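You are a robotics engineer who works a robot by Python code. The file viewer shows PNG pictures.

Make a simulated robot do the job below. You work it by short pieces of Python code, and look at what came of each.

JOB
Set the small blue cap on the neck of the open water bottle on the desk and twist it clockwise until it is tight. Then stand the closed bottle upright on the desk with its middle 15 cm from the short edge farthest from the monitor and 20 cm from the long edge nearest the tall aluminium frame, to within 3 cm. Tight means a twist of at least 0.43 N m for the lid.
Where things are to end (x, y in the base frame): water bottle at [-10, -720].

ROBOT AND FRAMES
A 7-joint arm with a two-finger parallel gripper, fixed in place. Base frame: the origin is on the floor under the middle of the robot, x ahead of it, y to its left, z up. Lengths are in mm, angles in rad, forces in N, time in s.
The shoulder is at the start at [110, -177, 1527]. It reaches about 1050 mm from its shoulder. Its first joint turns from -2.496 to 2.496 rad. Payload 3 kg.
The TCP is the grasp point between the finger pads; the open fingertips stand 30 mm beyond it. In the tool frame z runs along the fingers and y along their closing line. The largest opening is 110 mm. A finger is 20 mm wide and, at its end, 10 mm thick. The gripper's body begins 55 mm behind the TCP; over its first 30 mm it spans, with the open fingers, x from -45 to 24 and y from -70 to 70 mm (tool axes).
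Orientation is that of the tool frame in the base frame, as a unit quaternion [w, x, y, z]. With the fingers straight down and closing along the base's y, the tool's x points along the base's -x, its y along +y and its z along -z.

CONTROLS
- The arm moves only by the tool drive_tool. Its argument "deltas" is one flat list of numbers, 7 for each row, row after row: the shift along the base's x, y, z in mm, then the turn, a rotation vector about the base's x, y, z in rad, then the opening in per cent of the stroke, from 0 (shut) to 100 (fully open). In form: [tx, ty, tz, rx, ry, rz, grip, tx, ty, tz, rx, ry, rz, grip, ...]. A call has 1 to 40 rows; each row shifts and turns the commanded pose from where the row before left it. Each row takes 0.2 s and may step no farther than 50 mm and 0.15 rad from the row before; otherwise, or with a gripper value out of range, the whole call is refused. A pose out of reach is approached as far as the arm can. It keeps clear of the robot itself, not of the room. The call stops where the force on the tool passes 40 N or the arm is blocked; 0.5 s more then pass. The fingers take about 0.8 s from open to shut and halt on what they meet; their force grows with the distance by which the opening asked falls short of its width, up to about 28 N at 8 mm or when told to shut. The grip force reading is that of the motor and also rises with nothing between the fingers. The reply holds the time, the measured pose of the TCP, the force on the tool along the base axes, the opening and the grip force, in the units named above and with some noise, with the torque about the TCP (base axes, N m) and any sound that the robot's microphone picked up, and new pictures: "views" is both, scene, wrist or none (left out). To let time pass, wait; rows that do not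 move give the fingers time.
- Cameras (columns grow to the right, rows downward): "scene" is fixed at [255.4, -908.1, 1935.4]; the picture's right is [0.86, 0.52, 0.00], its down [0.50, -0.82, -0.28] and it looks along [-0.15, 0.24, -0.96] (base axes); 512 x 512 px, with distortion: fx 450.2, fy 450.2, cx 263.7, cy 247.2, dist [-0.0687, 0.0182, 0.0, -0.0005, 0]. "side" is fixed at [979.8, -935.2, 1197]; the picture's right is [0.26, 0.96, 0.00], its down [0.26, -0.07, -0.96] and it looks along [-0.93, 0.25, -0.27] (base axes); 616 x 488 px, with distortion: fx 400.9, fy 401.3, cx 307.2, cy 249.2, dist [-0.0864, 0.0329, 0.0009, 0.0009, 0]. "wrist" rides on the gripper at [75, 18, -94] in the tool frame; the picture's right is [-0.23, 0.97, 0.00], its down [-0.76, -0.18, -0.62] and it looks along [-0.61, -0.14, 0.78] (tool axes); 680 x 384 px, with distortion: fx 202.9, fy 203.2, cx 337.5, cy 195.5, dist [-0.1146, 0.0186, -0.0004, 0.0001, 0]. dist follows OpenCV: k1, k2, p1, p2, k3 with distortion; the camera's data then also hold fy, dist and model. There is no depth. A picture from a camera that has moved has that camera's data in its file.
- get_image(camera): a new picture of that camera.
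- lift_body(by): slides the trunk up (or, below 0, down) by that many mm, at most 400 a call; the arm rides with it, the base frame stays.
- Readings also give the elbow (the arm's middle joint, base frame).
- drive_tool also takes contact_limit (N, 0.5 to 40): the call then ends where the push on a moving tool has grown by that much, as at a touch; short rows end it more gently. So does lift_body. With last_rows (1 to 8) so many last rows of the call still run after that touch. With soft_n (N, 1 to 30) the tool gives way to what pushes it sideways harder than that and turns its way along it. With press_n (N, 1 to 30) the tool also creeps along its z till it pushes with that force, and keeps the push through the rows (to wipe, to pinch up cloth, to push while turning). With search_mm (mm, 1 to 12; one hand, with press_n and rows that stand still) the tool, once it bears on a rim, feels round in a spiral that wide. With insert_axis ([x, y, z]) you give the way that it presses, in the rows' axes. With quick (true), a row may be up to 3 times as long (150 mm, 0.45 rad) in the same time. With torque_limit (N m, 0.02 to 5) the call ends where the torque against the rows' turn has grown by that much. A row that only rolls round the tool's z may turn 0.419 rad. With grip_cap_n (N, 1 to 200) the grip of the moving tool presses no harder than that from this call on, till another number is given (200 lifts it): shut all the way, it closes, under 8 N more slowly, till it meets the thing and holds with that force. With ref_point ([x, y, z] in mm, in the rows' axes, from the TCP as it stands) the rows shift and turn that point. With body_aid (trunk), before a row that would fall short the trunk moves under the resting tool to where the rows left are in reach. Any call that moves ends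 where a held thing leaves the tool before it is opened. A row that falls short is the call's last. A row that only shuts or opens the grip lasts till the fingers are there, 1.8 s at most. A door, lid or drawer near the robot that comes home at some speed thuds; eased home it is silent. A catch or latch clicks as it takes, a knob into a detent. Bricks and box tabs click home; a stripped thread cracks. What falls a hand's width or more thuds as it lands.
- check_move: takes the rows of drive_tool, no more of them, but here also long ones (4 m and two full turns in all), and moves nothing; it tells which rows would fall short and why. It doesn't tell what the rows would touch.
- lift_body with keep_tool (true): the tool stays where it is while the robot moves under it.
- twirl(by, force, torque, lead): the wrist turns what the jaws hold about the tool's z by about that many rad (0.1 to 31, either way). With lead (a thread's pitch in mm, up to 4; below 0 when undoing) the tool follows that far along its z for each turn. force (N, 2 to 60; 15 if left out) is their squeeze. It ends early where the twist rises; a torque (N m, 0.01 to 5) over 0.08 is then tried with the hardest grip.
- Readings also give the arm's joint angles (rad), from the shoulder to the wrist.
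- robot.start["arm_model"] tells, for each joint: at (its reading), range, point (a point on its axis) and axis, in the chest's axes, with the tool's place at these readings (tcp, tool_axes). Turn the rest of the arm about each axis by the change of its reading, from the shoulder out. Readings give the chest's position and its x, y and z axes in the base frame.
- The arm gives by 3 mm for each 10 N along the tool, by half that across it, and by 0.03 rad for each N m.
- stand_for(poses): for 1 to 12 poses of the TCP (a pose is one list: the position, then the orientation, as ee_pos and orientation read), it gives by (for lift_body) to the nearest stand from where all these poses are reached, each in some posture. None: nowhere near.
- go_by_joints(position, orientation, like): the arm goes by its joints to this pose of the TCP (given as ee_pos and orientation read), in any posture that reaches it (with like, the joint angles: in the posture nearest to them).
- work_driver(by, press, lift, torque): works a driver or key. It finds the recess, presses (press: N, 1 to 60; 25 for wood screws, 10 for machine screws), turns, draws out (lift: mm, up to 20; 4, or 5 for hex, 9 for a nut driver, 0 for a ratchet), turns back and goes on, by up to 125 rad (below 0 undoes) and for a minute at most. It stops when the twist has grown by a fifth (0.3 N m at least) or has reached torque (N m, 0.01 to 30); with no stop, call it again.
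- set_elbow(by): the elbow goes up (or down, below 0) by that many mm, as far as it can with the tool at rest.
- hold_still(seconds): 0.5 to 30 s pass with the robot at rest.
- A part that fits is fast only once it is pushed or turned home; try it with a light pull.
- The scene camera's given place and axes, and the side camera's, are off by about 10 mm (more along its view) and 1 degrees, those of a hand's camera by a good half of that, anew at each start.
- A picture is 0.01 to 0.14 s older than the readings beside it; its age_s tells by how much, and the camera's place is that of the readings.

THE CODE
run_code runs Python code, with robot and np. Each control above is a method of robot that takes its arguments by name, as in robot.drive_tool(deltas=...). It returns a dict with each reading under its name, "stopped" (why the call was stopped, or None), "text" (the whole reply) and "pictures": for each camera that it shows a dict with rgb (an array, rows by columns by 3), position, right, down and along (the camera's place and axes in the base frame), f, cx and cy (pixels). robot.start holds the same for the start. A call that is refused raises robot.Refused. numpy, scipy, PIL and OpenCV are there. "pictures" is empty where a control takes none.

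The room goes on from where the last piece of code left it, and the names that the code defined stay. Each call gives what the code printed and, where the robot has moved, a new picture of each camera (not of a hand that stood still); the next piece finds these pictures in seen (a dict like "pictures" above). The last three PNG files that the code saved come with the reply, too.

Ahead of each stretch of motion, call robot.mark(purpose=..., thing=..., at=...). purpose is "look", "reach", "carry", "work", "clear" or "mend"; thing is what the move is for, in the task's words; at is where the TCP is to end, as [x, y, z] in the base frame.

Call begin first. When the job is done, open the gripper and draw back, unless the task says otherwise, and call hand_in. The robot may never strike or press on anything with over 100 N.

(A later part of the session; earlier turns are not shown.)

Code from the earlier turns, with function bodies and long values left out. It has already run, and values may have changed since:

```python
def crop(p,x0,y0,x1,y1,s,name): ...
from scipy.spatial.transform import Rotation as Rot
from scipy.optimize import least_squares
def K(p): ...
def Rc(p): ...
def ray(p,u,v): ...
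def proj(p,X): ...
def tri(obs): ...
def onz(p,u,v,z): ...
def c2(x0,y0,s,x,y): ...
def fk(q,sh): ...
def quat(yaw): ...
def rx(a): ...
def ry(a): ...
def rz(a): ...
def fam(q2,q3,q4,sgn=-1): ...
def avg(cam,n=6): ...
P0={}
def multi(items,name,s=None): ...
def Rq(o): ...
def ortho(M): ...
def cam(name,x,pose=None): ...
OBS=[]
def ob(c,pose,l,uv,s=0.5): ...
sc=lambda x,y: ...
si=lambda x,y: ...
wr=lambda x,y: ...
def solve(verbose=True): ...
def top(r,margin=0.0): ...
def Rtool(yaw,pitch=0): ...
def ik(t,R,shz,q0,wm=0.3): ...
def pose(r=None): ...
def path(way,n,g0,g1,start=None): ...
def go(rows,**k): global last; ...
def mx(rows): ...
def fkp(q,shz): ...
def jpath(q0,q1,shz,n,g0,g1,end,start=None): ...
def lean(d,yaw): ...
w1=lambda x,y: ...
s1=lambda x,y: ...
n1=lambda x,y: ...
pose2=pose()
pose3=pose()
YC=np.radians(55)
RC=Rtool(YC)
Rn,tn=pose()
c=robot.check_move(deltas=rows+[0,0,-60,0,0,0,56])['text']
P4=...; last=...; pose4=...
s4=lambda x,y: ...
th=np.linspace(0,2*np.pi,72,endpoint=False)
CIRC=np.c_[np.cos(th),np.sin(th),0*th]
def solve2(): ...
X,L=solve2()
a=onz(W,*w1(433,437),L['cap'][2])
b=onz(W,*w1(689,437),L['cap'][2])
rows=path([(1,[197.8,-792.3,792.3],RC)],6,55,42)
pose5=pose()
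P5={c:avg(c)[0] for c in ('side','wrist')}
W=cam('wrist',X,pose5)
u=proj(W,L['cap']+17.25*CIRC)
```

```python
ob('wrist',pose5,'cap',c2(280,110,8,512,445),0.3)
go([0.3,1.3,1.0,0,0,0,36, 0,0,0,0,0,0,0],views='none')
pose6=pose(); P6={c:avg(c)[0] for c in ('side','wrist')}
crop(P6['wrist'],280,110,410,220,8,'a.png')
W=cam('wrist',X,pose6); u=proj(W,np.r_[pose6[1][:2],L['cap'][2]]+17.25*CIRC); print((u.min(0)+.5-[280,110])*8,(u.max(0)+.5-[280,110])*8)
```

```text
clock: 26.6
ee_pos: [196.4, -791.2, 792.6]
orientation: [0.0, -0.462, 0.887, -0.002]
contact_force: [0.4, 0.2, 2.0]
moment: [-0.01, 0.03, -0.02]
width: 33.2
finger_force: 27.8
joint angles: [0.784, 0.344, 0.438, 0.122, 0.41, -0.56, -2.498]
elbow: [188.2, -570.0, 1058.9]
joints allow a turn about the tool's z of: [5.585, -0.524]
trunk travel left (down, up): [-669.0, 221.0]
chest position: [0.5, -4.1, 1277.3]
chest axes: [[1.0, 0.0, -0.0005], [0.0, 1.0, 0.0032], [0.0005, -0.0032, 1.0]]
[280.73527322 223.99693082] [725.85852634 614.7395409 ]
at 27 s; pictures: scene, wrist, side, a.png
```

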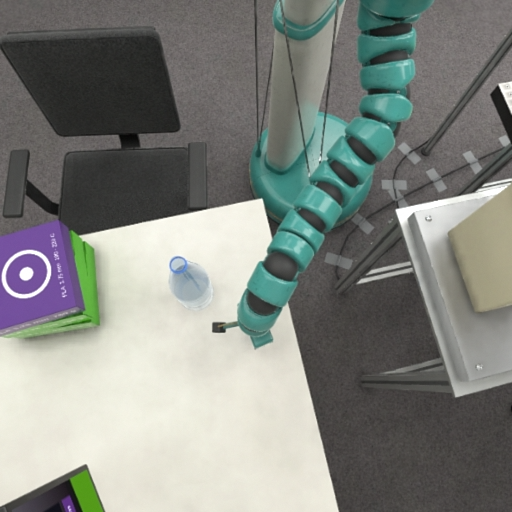

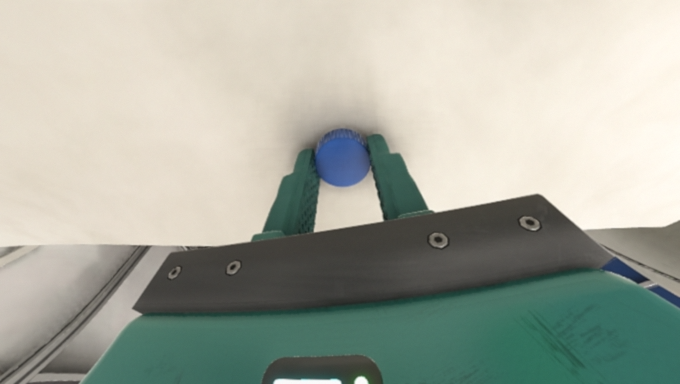

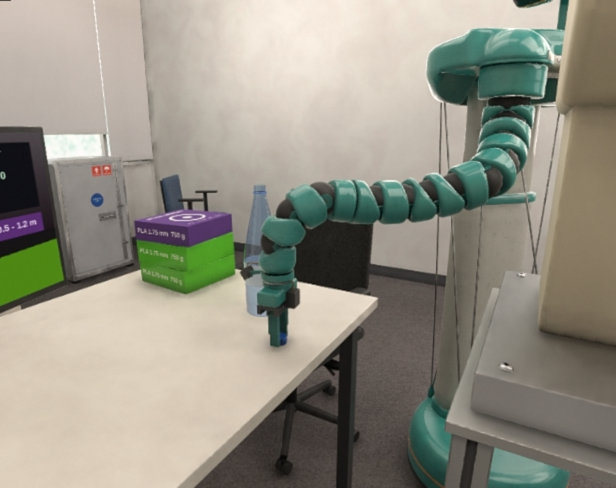

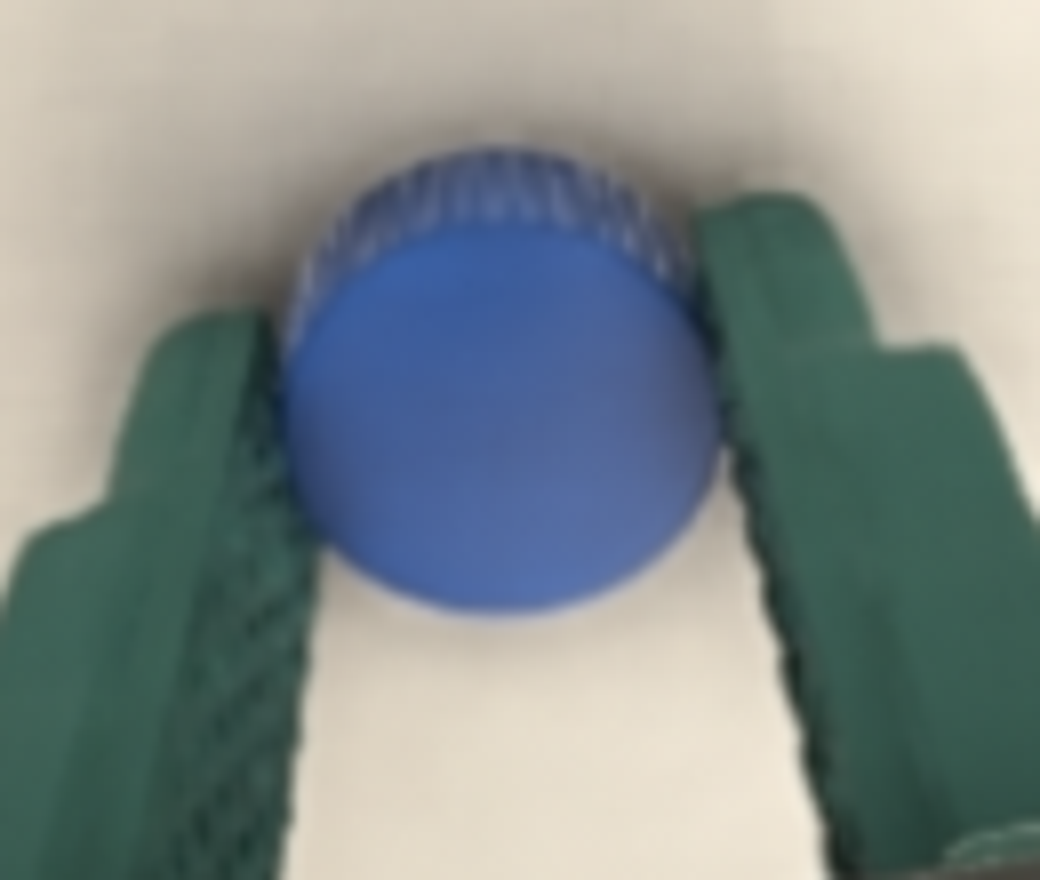

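```python
NK=np.array([18.1,-796.8])
robot.mark(purpose='carry',thing='small blue cap',at=[18.1,-796.8,1107])
last=robot.lift_body(by=220); print(last['text'])
for yw in (55,50,45,40,35):
    RB=Rtool(np.radians(yw)); Rn,tn=pose()
    rows=path([(0.4,[150,-796,1105],Rtool(np.radians(55+(yw-55)*.4))),(0.75,[70,-797,1131],Rtool(np.radians(55+(yw-55)*.75))),(1,[*NK,1129],RB)],13,0,0)
    c=robot.check_move(deltas=rows+[0,0,-25,0,0,0,0]+[0,0,0,0,0,-1.35,0]*4)['text']; print(yw,mx(rows),c)
    if c.startswith('every'): break
if c.startswith('every') and 31<last['width']<35:
    go(rows,views='none')
    pose7=pose(); P7={c:avg(c)[0] for c in ('side','wrist','scene')}
    crop(P7['wrist'],280,95,410,205,8,'a.png'); crop(P7['side'],235,155,285,205,18,'b.png')
    W=cam('wrist',X,pose7); u=proj(W,L['ring2']+17.25*CIRC); print((u.min(0)+.5-[280,95])*8,(u.max(0)+.5-[280,95])*8)
```

```text
clock: 30.2
ee_pos: [197.4, -791.4, 1010.8]
orientation: [-0.001, -0.462, 0.887, -0.002]
contact_force: [0.5, 0.6, 1.3]
moment: [-0.02, -0.01, 0.04]
width: 33.2
finger_force: 27.8
joint angles: [0.764, 0.347, 0.449, 0.113, 0.408, -0.553, -2.508]
elbow: [190.4, -570.0, 1281.6]
trunk travel left (down, up): [-889.0, 1.0]
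chest position: [1.5, -5.8, 1497.5]
chest axes: [[1.0, 0.0, -0.0006], [0.0, 1.0, 0.0034], [0.0006, -0.0034, 1.0]]
55 (np.float64(27.0), np.float64(0.001)) every row is in reach
clock: 34.0
ee_pos: [18.7, -796.4, 1130.7]
orientation: [-0.001, -0.463, 0.886, 0.001]
contact_force: [0.3, -0.1, -0.1]
moment: [0.04, -0.01, -0.02]
width: 33.2
finger_force: 27.4
joint angles: [1.023, 0.382, 0.506, 0.171, 0.387, -0.663, -2.789]
elbow: [74.0, -581.1, 1347.0]
joints allow a turn about the tool's z of: [5.934, -0.175]
trunk travel left (down, up): [-889.0, 1.0]
chest position: [0.0, -4.8, 1495.7]
chest axes: [[1.0, -0.0001, -0.0001], [0.0001, 1.0, 0.0034], [0.0001, -0.0034, 1.0]]
[323.79186517 144.42470071] [667.28978406 472.07902935]
at 34 s; pictures: scene, wrist, side, a.png, b.png
```

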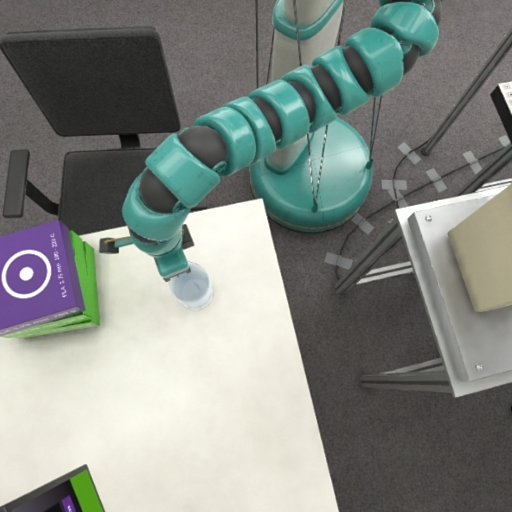

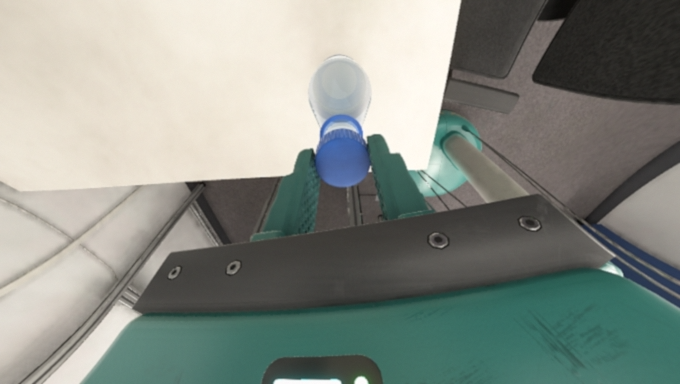

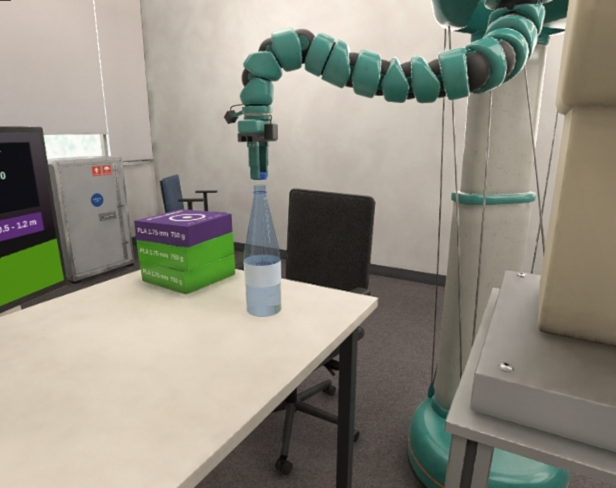

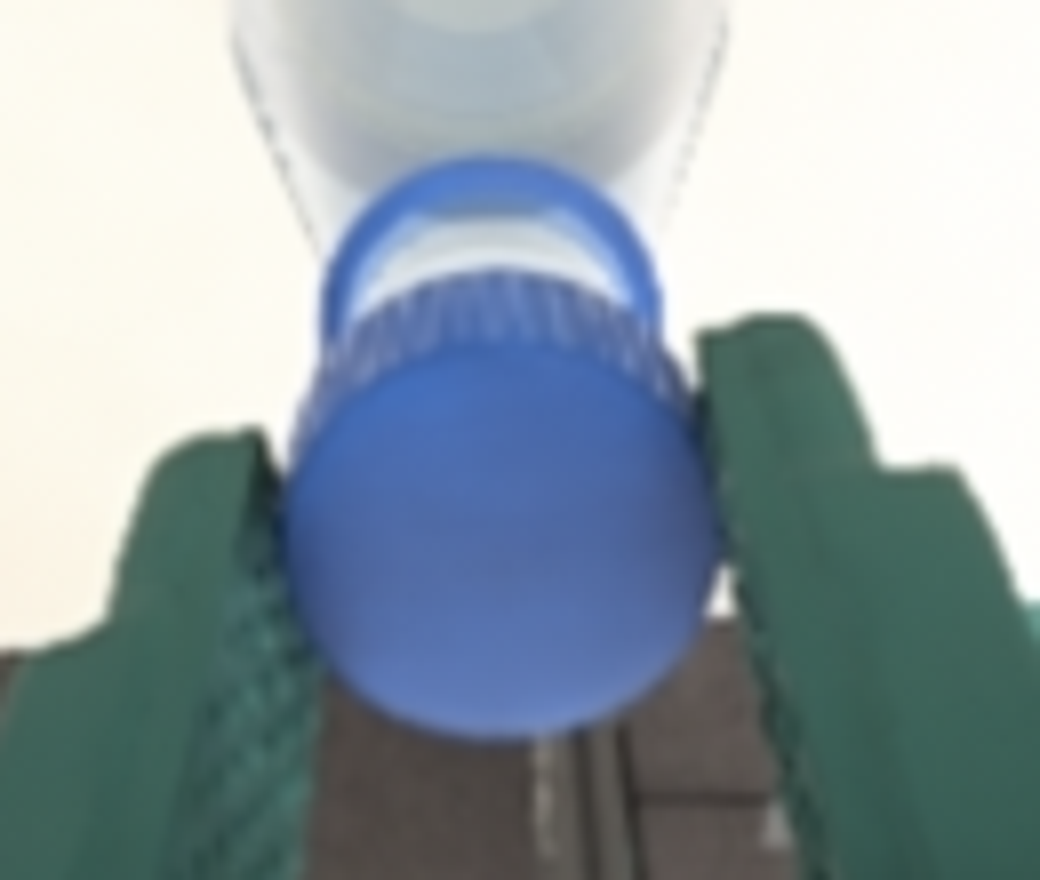

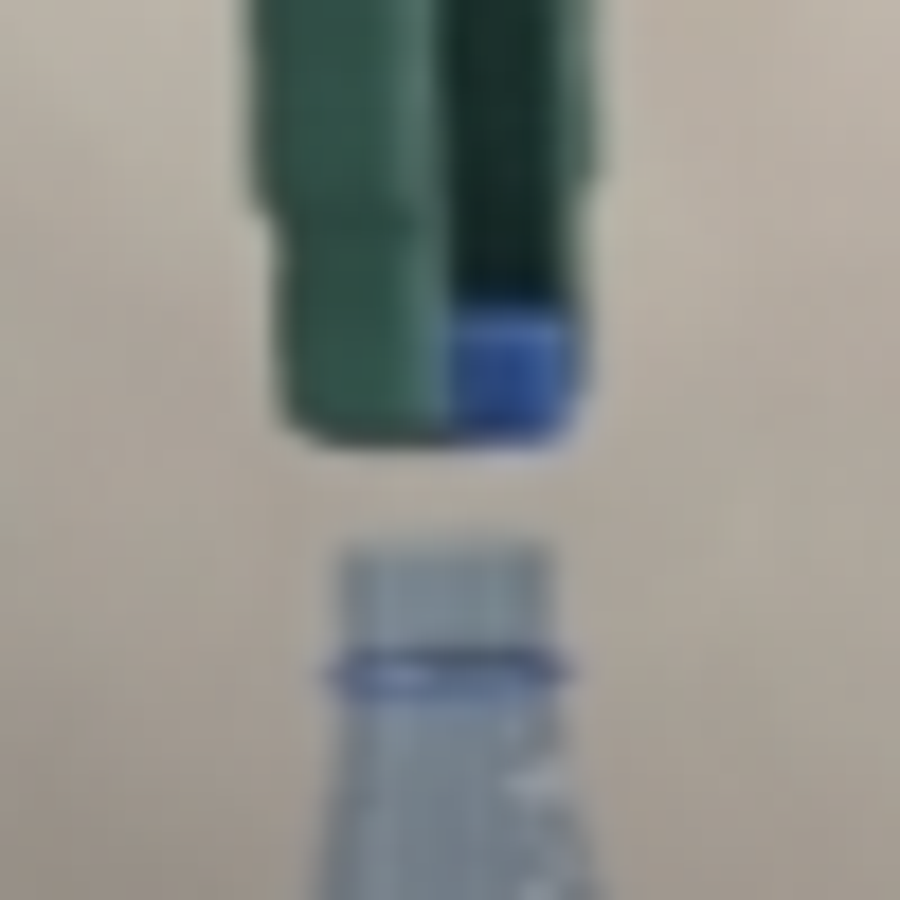

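```python
Rn,tn=pose(); d=np.array([18.9,-795.9])-tn[:2]
rows=[d[0],d[1],-5,0,0,0,0, 0,0,-4,0,0,0,0, 0,0,-3,0,0,0,0]+[0,0,-1.5,0,0,0,0]*11
go(rows,contact_limit=4,views='none'); print(last['stopped'])
def look(tag=''):
    global PL
    PL={c:avg(c)[0] for c in ('side','wrist')}
    crop(PL['wrist'],280,45,410,205,6,'a.png'); multi([(PL['side'],235,160,285,210,14),(PL['side'],225,180,300,320,5)],'b.png')
look()
```

```text
clock: 36.9
ee_pos: [20.7, -794.5, 1107.6]
orientation: [0.0, -0.463, 0.886, 0.001]
contact_force: [-0.6, 0.5, -0.6]
moment: [-0.04, 0.01, 0.05]
width: 33.2
finger_force: 27.5
joint angles: [0.998, 0.375, 0.513, 0.154, 0.4, -0.639, -2.798]
elbow: [75.6, -579.8, 1334.0]
joints allow a turn about the tool's z of: [5.934, -0.175]
trunk travel left (down, up): [-889.0, 1.0]
chest position: [-0.1, -5.0, 1496.0]
chest axes: [[1.0, 0.0, 0.0], [0.0, 1.0, 0.0036], [0.0, -0.0036, 1.0]]
stopped in row 12: the force on the tool changed by as much as was asked; the commanded pose now lies on the row's line, as far along as the tool got
stopped in row 12: the force on the tool changed by as much as was asked; the commanded pose now lies on the row's line, as far along as the tool got
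at 37 s; pictures: scene, wrist, side, a.png, b.png
```

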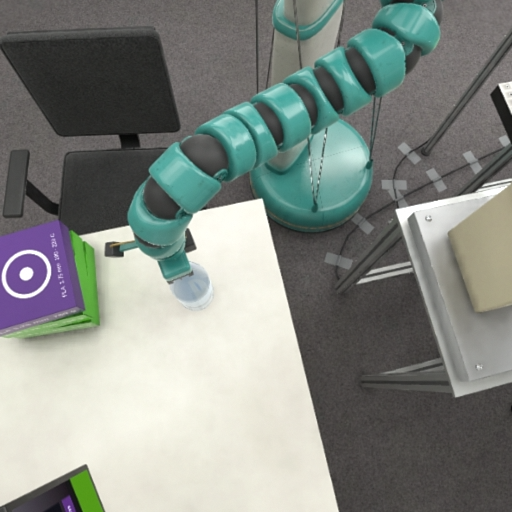

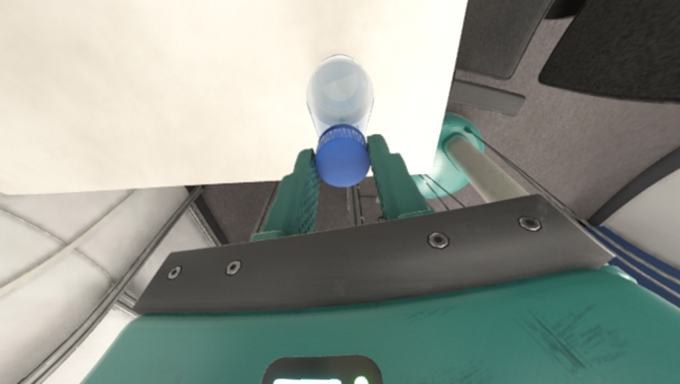

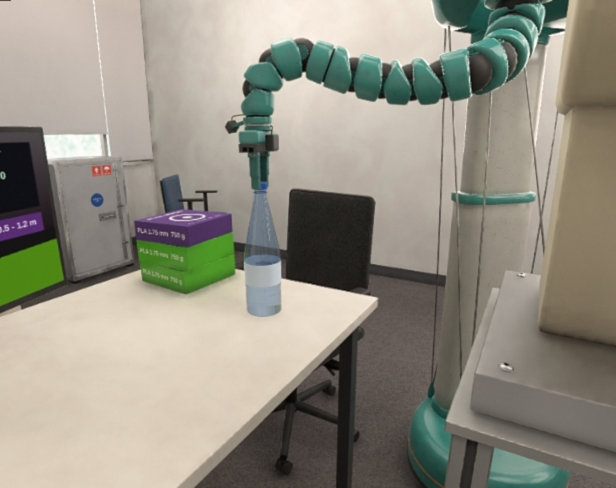

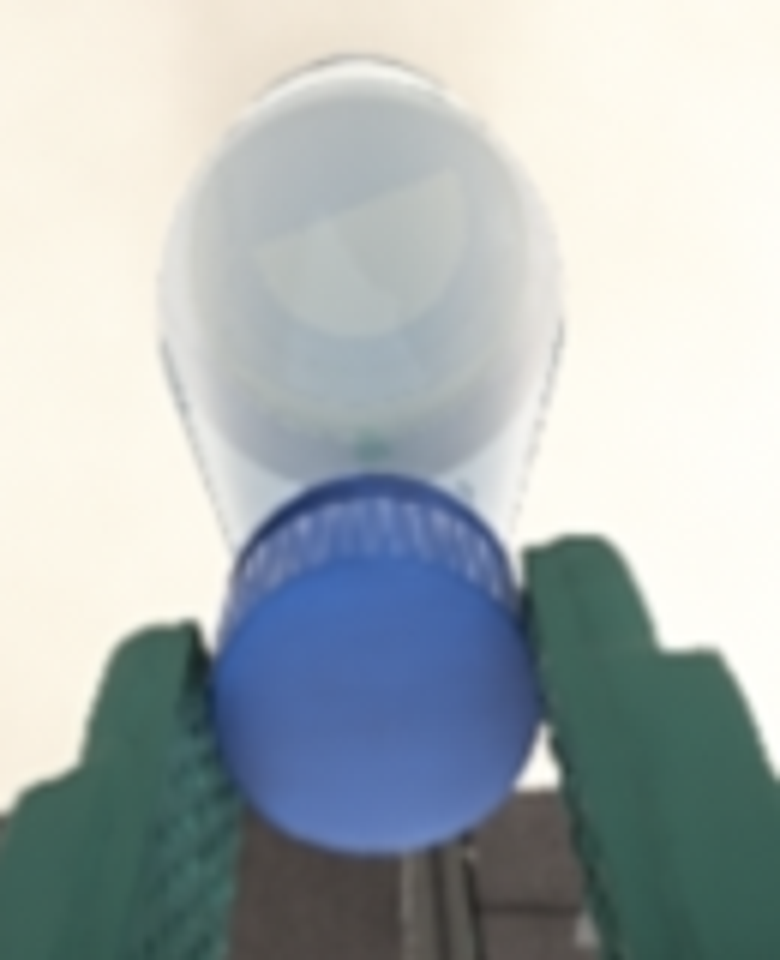

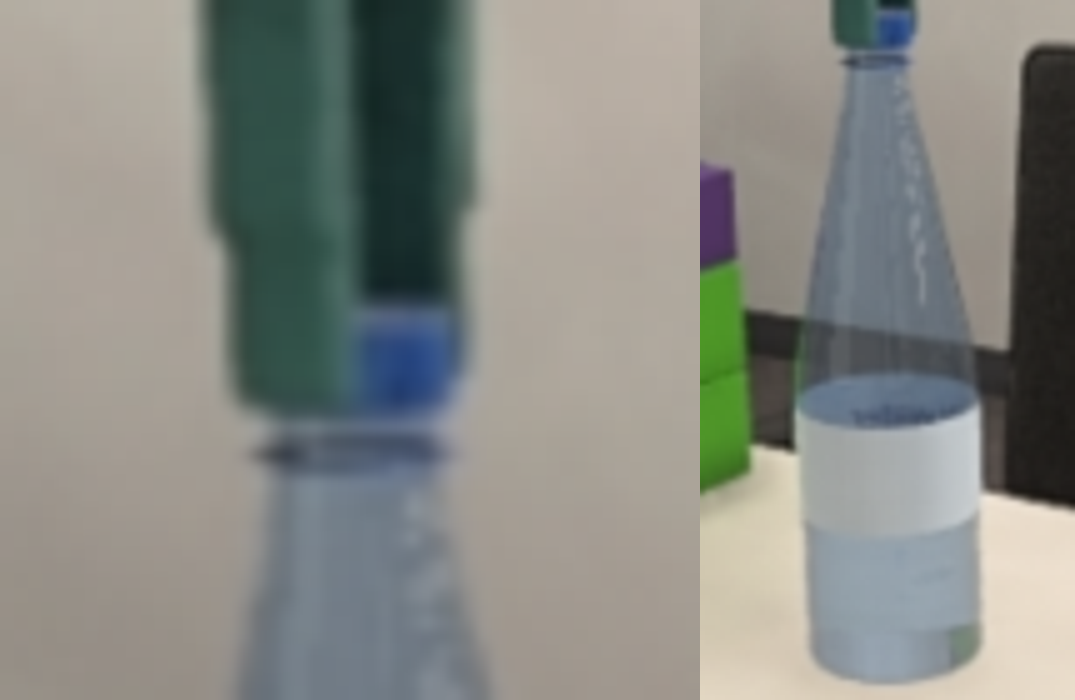

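```python
robot.mark(purpose='work',thing='small blue cap',at=[19,-796,1103])
Pbefore=PL
rows=[-1.2,-1.0,-1.5,0,0,0,0, 0,0,0,0,0,0,0, 0,0,0,0,0,-0.1,0, 0,0,0,0,0,-0.15,0]+[0,0,0,0,0,-0.25,0]*17
try:
    go(rows,press_n=10,torque_limit=0.18,views='none')
except robot.Refused as e: print('refused',e)
look()
```

```text
clock: 41.6
ee_pos: [17.7, -798.5, 1105.0]
orientation: [0.005, 0.981, -0.194, -0.004]
contact_force: [-0.5, -1.6, 8.3]
moment: [-0.2, -0.01, 0.11]
width: 33.2
finger_force: 27.9
joint angles: [0.899, 0.524, 0.548, -0.016, -0.003, -0.497, 1.536]
elbow: [106.2, -600.1, 1401.4]
joints allow a turn about the tool's z of: [1.396, -4.712]
trunk travel left (down, up): [-889.0, 1.0]
chest position: [-0.3, -4.3, 1496.9]
chest axes: [[1.0, -0.0001, -0.0001], [0.0001, 1.0, 0.0028], [0.0001, -0.0028, 1.0]]
at 42 s; pictures: scene, wrist, side, a.png, b.png
```

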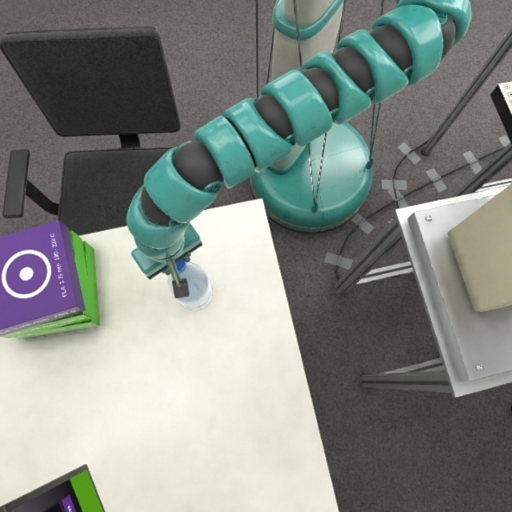

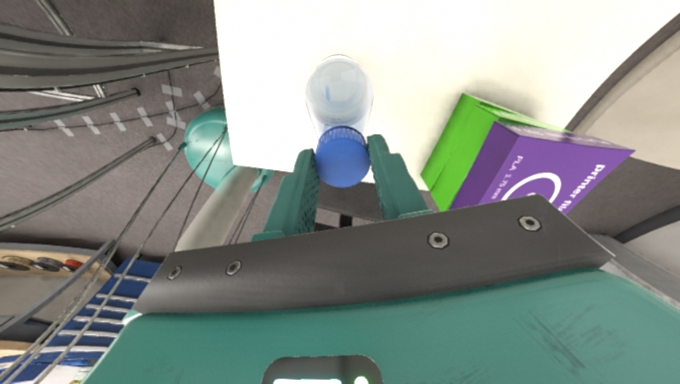

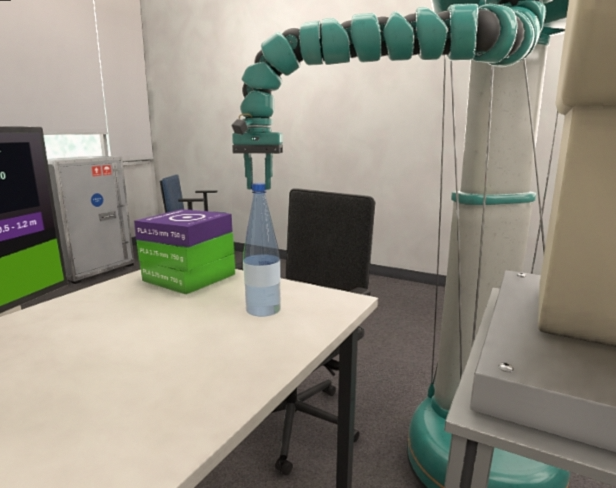

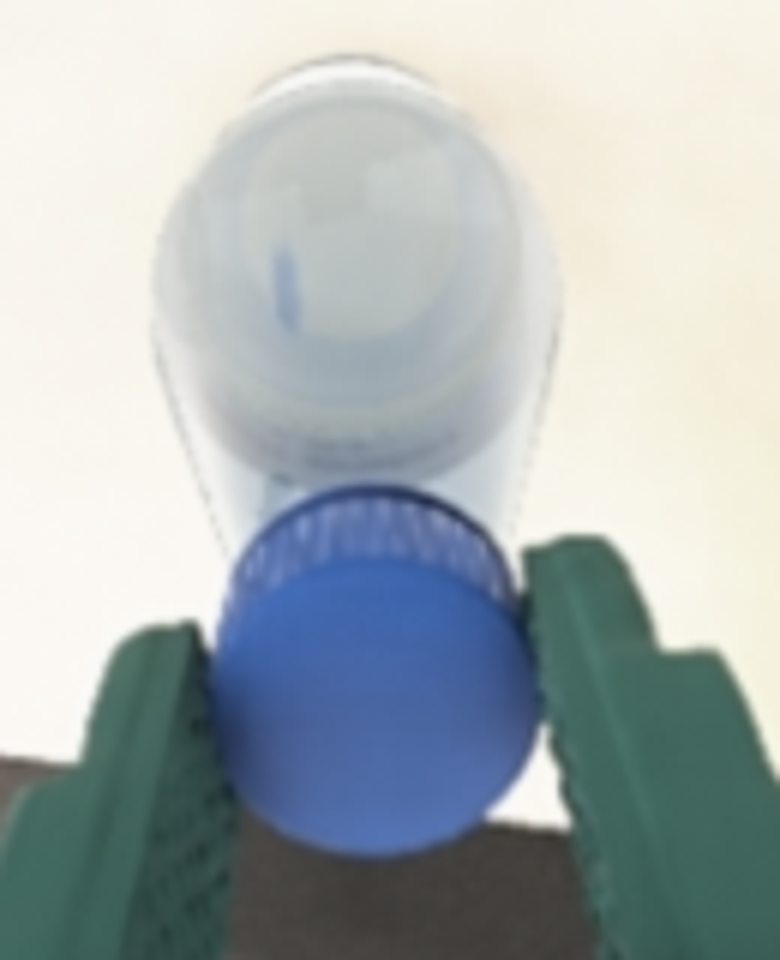

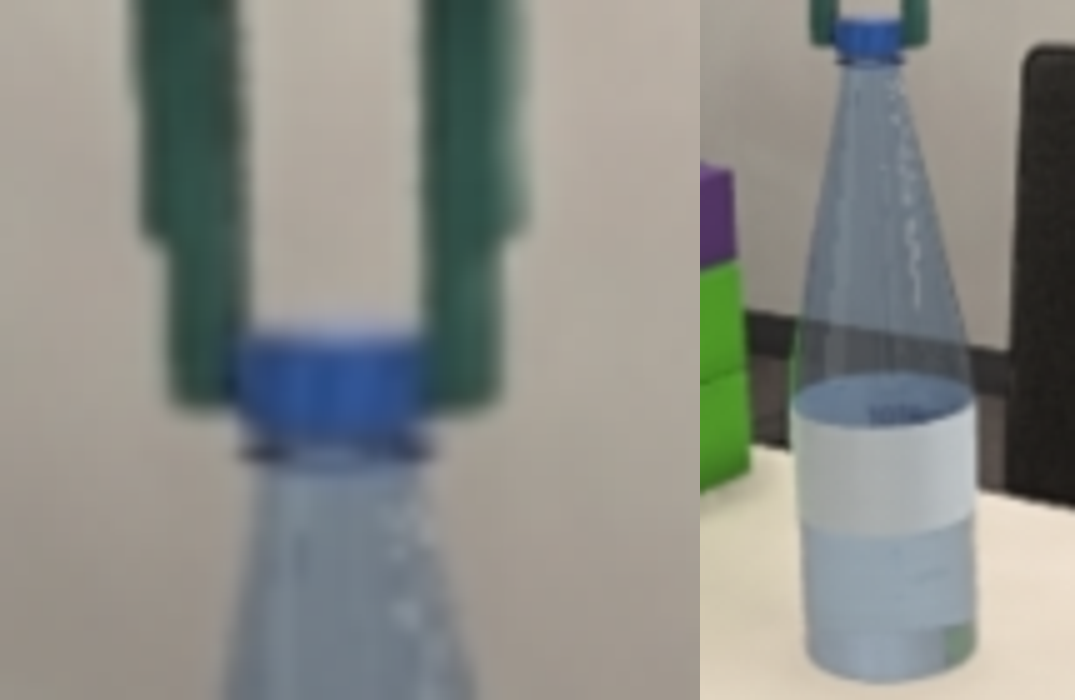

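```python
Hs=[Pbefore,PL]
rows=[0,0,0,0,0,0,0]*4+[0,0,0,0,0,-0.07,0]*7
go(rows,press_n=28,torque_limit=0.45,views='none')
look(); Hs.append(PL)
multi([(h['side'],240,248,286,320,8) for h in Hs],'c.png')
```

```text
clock: 45.4
ee_pos: [17.7, -798.2, 1104.8]
orientation: [0.003, 0.906, -0.423, 0.0]
contact_force: [-0.1, 1.0, 28.1]
moment: [0.18, -0.12, 0.43]
width: 33.2
finger_force: 28.0
joint angles: [0.927, 0.522, 0.531, -0.016, 0.005, -0.501, 2.025]
elbow: [104.7, -603.7, 1400.1]
joints allow a turn about the tool's z of: [0.873, -5.236]
trunk travel left (down, up): [-889.0, 1.0]
chest position: [0.6, -1.9, 1495.9]
chest axes: [[1.0, 0.0, -0.0001], [0.0, 1.0, 0.0007], [0.0001, -0.0007, 1.0]]
at 45 s; pictures: scene, wrist, side, a.png, b.png, c.png
```

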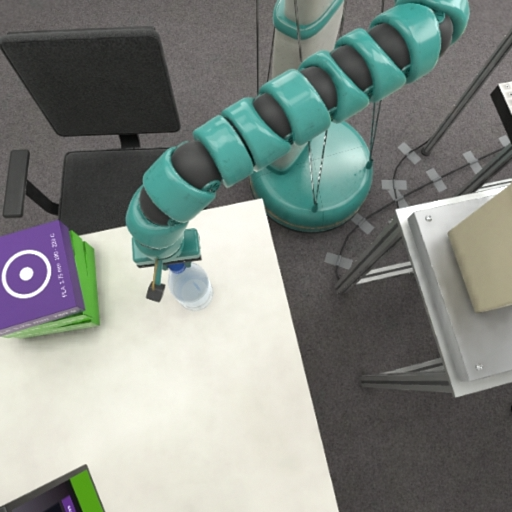

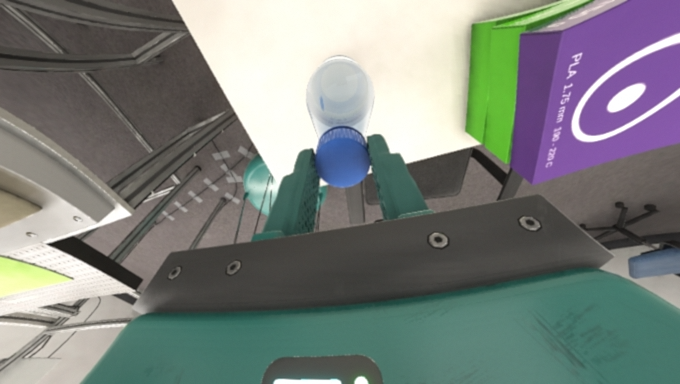

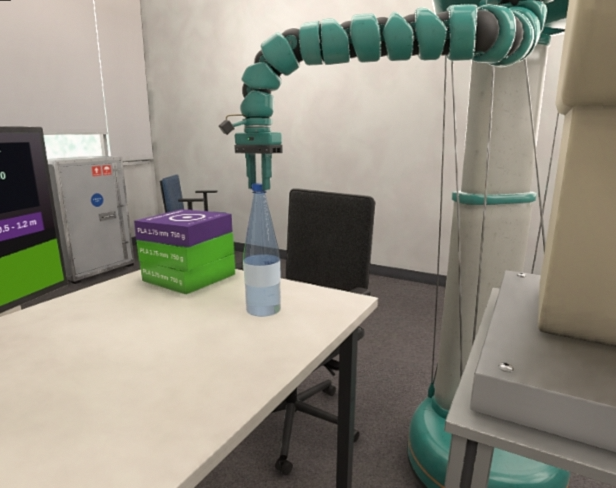

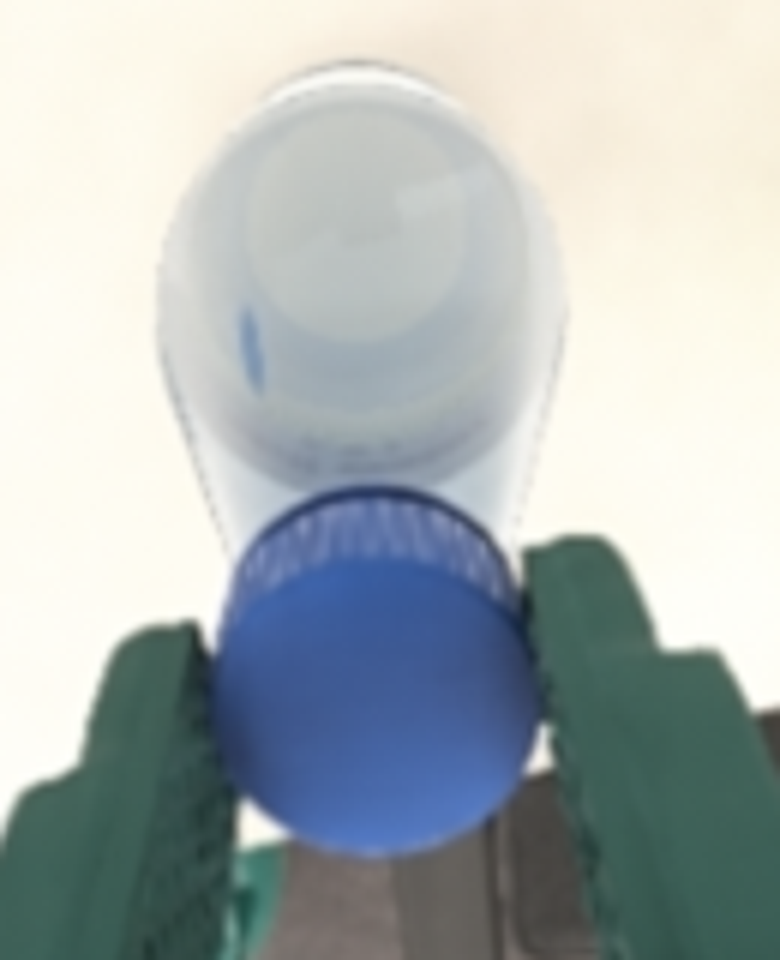

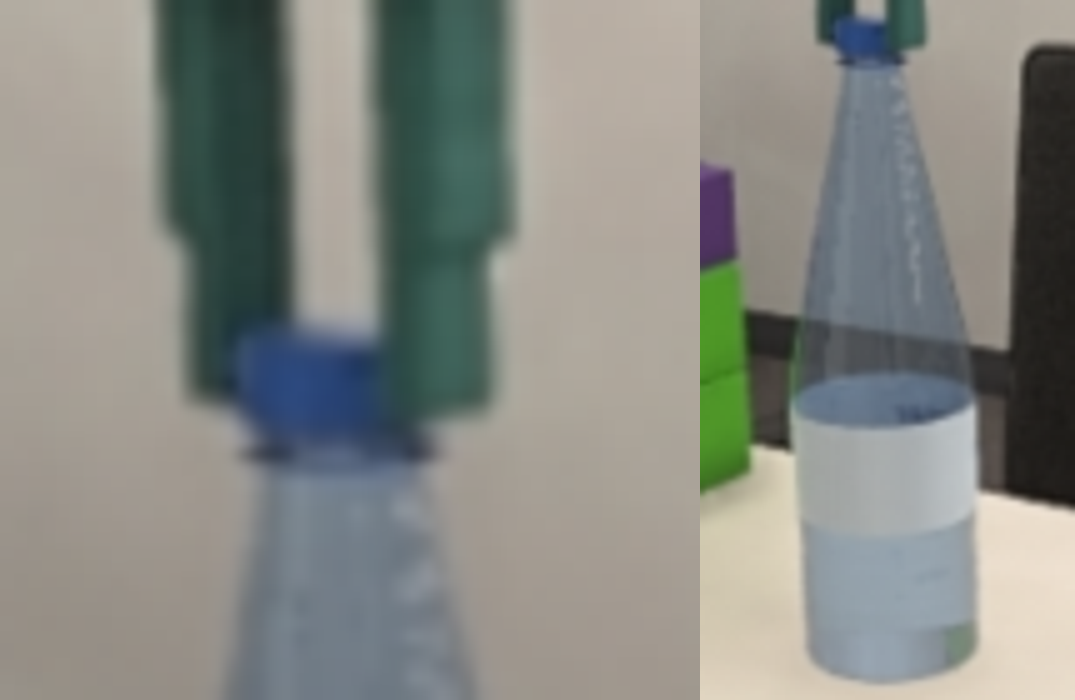

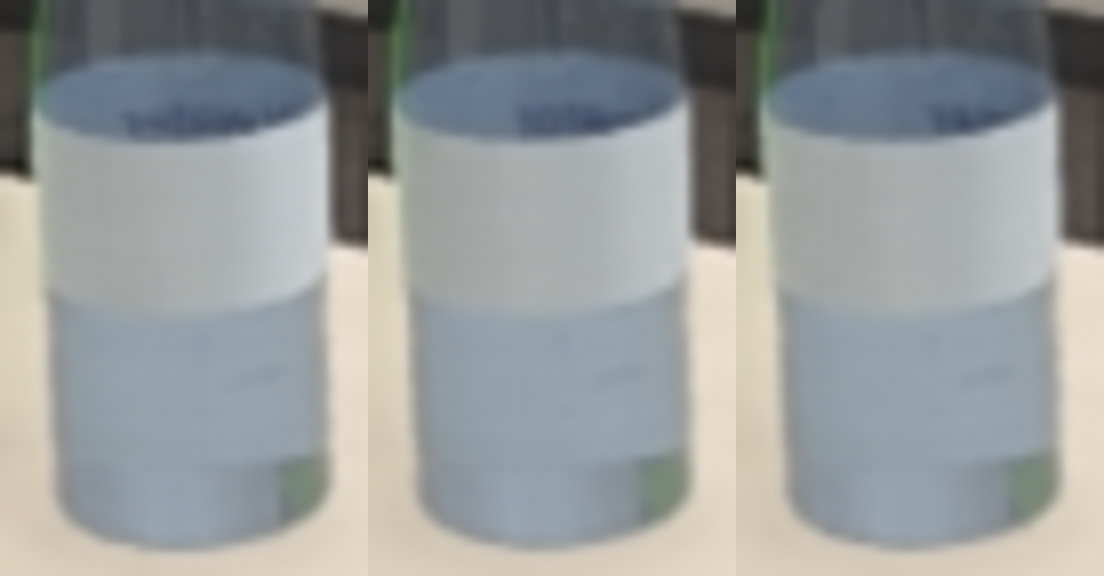

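```python
go([0,0,-1.1,0,0,0,0]*2+[0]*21,views='none')
```

```text
clock: 46.4
ee_pos: [17.5, -798.3, 1104.8]
orientation: [0.003, 0.906, -0.424, 0.002]
contact_force: [0.8, 1.3, 32.8]
mean force: [0.9, 0.86, 32.22]
moment: [0.22, -0.14, 0.26]
width: 33.2
finger_force: 27.7
joint angles: [0.934, 0.522, 0.527, -0.016, 0.009, -0.499, 2.028]
elbow: [104.3, -604.6, 1398.3]
joints allow a turn about the tool's z of: [0.873, -5.236]
trunk travel left (down, up): [-889.0, 1.0]
chest position: [0.3, -0.4, 1497.3]
chest axes: [[1.0, 0.0001, -0.0002], [-0.0001, 1.0, 0.0003], [0.0002, -0.0003, 1.0]]
at 46 s; pictures: scene, wrist, side
```

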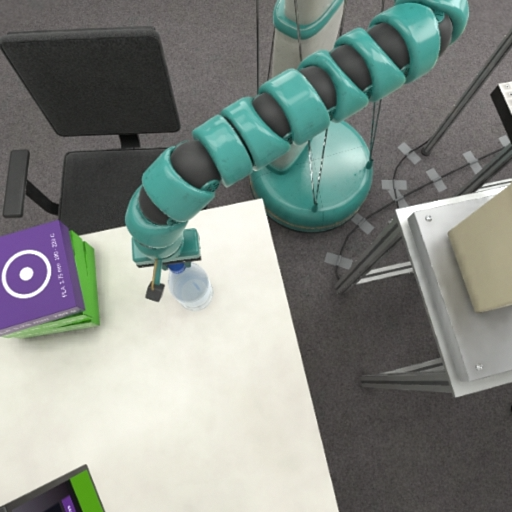

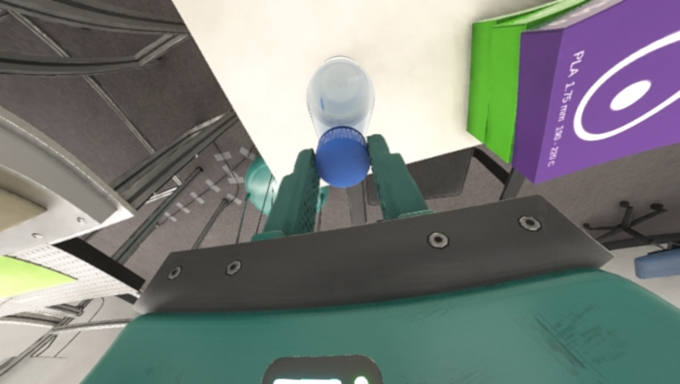

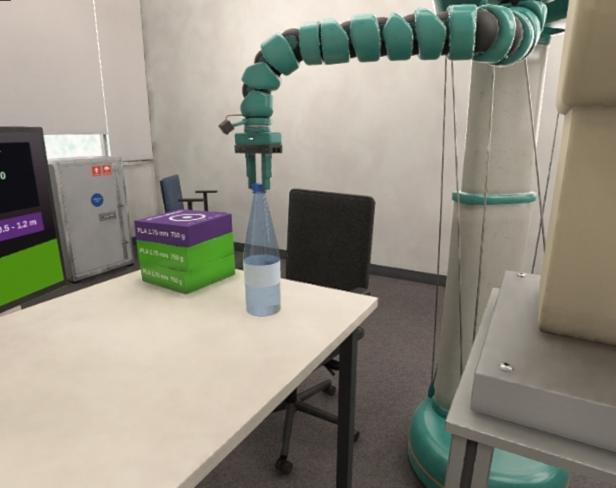

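```python
go([0,0,-1.0,0,0,0,0, 0,0,-0.7,0,0,-0.02,0]+[0,0,0,0,0,-0.06,0]*4,torque_limit=0.38,views='none')
look(); Hs.append(PL)
multi([(h['side'],240,248,286,320,7) for h in Hs],'c.png')
multi([(h['wrist'],312,100,372,190,7) for h in Hs[1:]],'a.png')
```

```text
clock: 48.4
ee_pos: [18.3, -797.4, 1104.6]
orientation: [0.004, 0.845, -0.535, 0.001]
contact_force: [0.5, -0.2, 34.6]
moment: [0.09, 0.11, 0.57]
width: 33.2
finger_force: 28.1
joint angles: [0.934, 0.522, 0.527, -0.016, 0.009, -0.499, 2.283]
elbow: [106.9, -603.7, 1398.7]
joints allow a turn about the tool's z of: [0.698, -5.585]
trunk travel left (down, up): [-889.0, 1.0]
chest position: [0.2, -0.2, 1497.3]
chest axes: [[1.0, 0.0001, -0.0001], [-0.0001, 1.0, 0.0002], [0.0001, -0.0002, 1.0]]
at 48 s; pictures: scene, wrist, side, b.png, c.png, a.png
```

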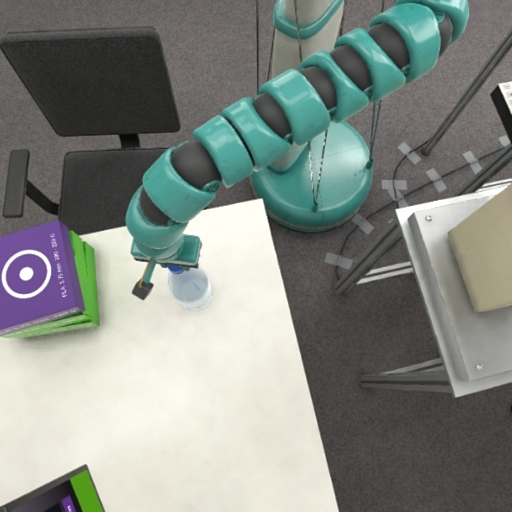

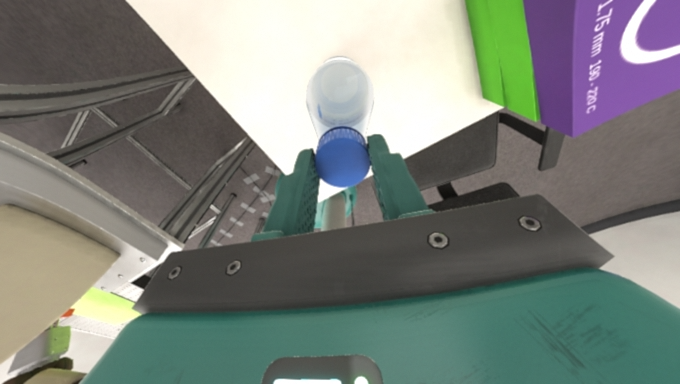

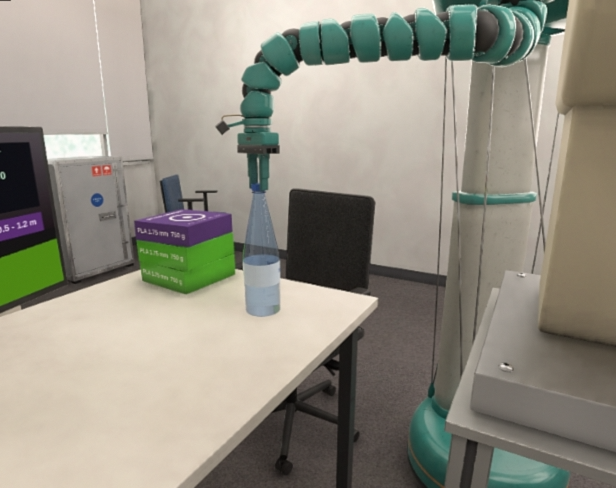

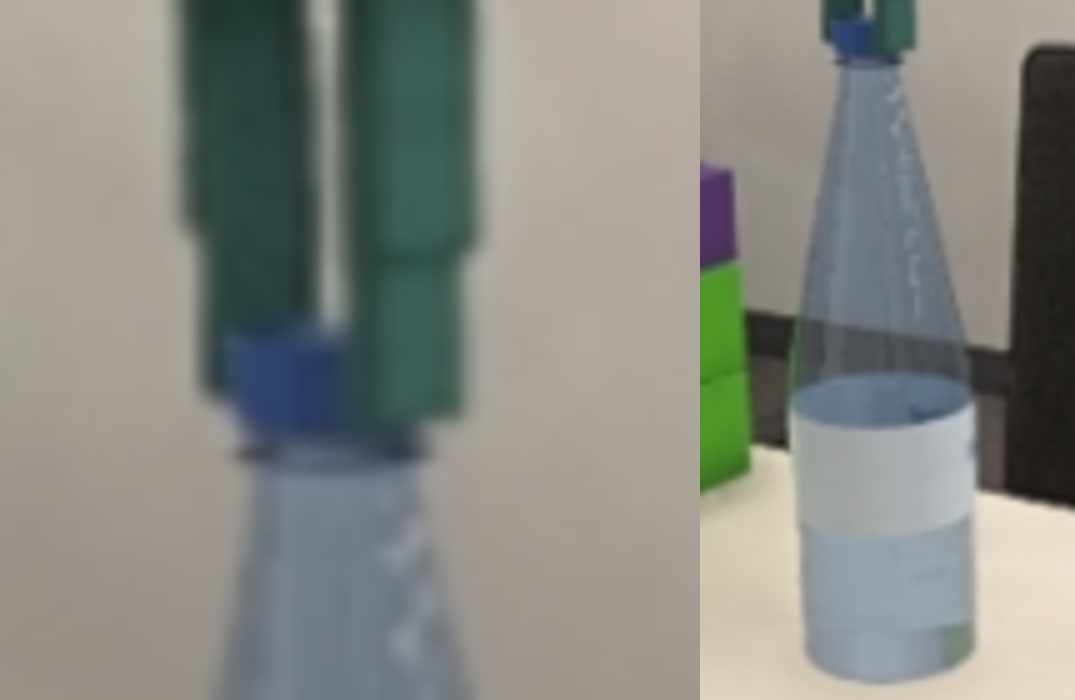

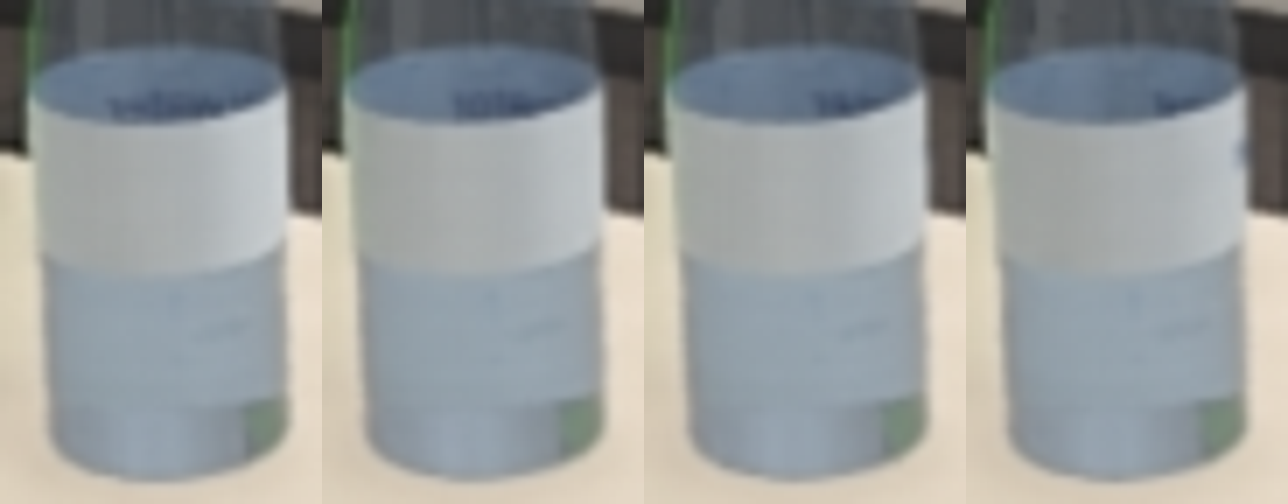

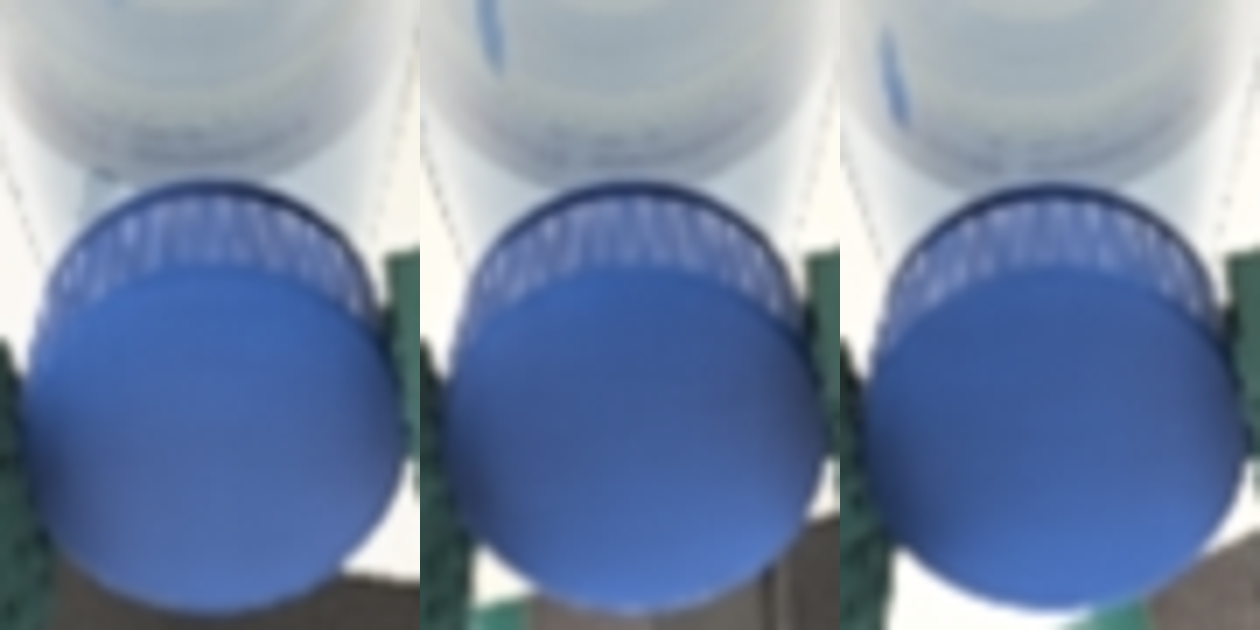

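```python
SC=cam('scene',X); g=np.asarray(P0['scene']['rgb']).mean(2); zt=760
def edge(prof):
    lo,hi=prof[:3].mean(),prof[-3:].mean(); return ((prof-hi)/(lo-hi)).sum()-0.5
E1=[];E2=[]
for u in range(95,245,10):
    v0=int(round(198+(262-u)*0.2)); E1.append(onz(SC,u,v0-6+edge(g[v0-6:v0+7,u]),zt)[:2])
for v in range(230,505,15):
    u0=int(round(262+(v-198)*0.243)); E2.append(onz(SC,u0-6+edge(g[v,u0-6:u0+7]),v,zt)[:2])
def line(E):
    E=np.array(E); m=E.mean(0); n=np.linalg.svd(E-m)[2][1]; n*=np.sign(n@(np.array([0,-800])-m)); return m,n,np.abs((E-m)@n).max()
(m1,n1_,e1),(m2,n2_,e2)=line(E1),line(E2); print(n1_,n2_,e1,e2)
print('goal from edges',np.linalg.solve([n1_,n2_],[n1_@m1+150,n2_@m2+200]))
Rn,tn=pose()
for gx,gy in ((-10,-720),(-11,-725),(-12,-730),(-13,-735)):
  for up in (8,14):
    rows=[0,0,up,0,0,0,0]+[(gx-tn[0])/6,(gy-tn[1])/6,0,0,0,0,0]*6+[0,0,-up,0,0,0,0]
    print(gx,gy,up,robot.check_move(deltas=rows)['text'][:220])
  print(robot.stand_for(poses=[[gx,gy,1105]+list(last['orientation'])])['by'])
print(robot.check_move(deltas=[-28,77,60,0,0,0,0])['text'])
```

```text
[ 0.70548826 -0.7087216 ] [-0.70828651 -0.70592508] 2.0093183893533686 0.3220498683834131
goal from edges [ -13.43689522 -720.7845744 ]
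-10 -720 8 would fall short: row 7 (row 7: joint 3, 6 at its end (1 is at the shoulder); short by 7.0 mm and 0.0 rad; another posture of the arm reaches the last pose; with body_aid the robot looks for a place from which the rows a
-10 -720 14 would fall short: row 7 (row 7: joint 3, 6 at its end (1 is at the shoulder); short by 15.0 mm and 0.0 rad; another posture of the arm reaches the last pose; with body_aid the robot looks for a place from which the rows 
None
-11 -725 8 every row is in reach
-11 -725 14 would fall short: row 7 (row 7: joint 3, 6 at its end (1 is at the shoulder); short by 11.0 mm and 0.0 rad; another posture of the arm reaches the last pose; with body_aid the robot looks for a place from which the rows 
None
-12 -730 8 every row is in reach
-12 -730 14 would fall short: row 7 (row 7: joint 3, 6 at its end (1 is at the shoulder); short by 4.0 mm and 0.0 rad; another posture of the arm reaches the last pose; with body_aid the robot looks for a place from which the rows a
None
-13 -735 8 every row is in reach
-13 -735 14 every row is in reach
0.0
would fall short: row 1 (row 1: joint 2, 3 at its end (1 is at the shoulder); short by 57.0 mm and 0.0 rad; no clear posture reaches the last pose from here; it does with the tool turned by [-0.244, -0.105, 0.0] rad about the base axes; with body_aid the robot looks for a place from which the rows are in reach)
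at 48 s; pictures: scene, wrist, side
```

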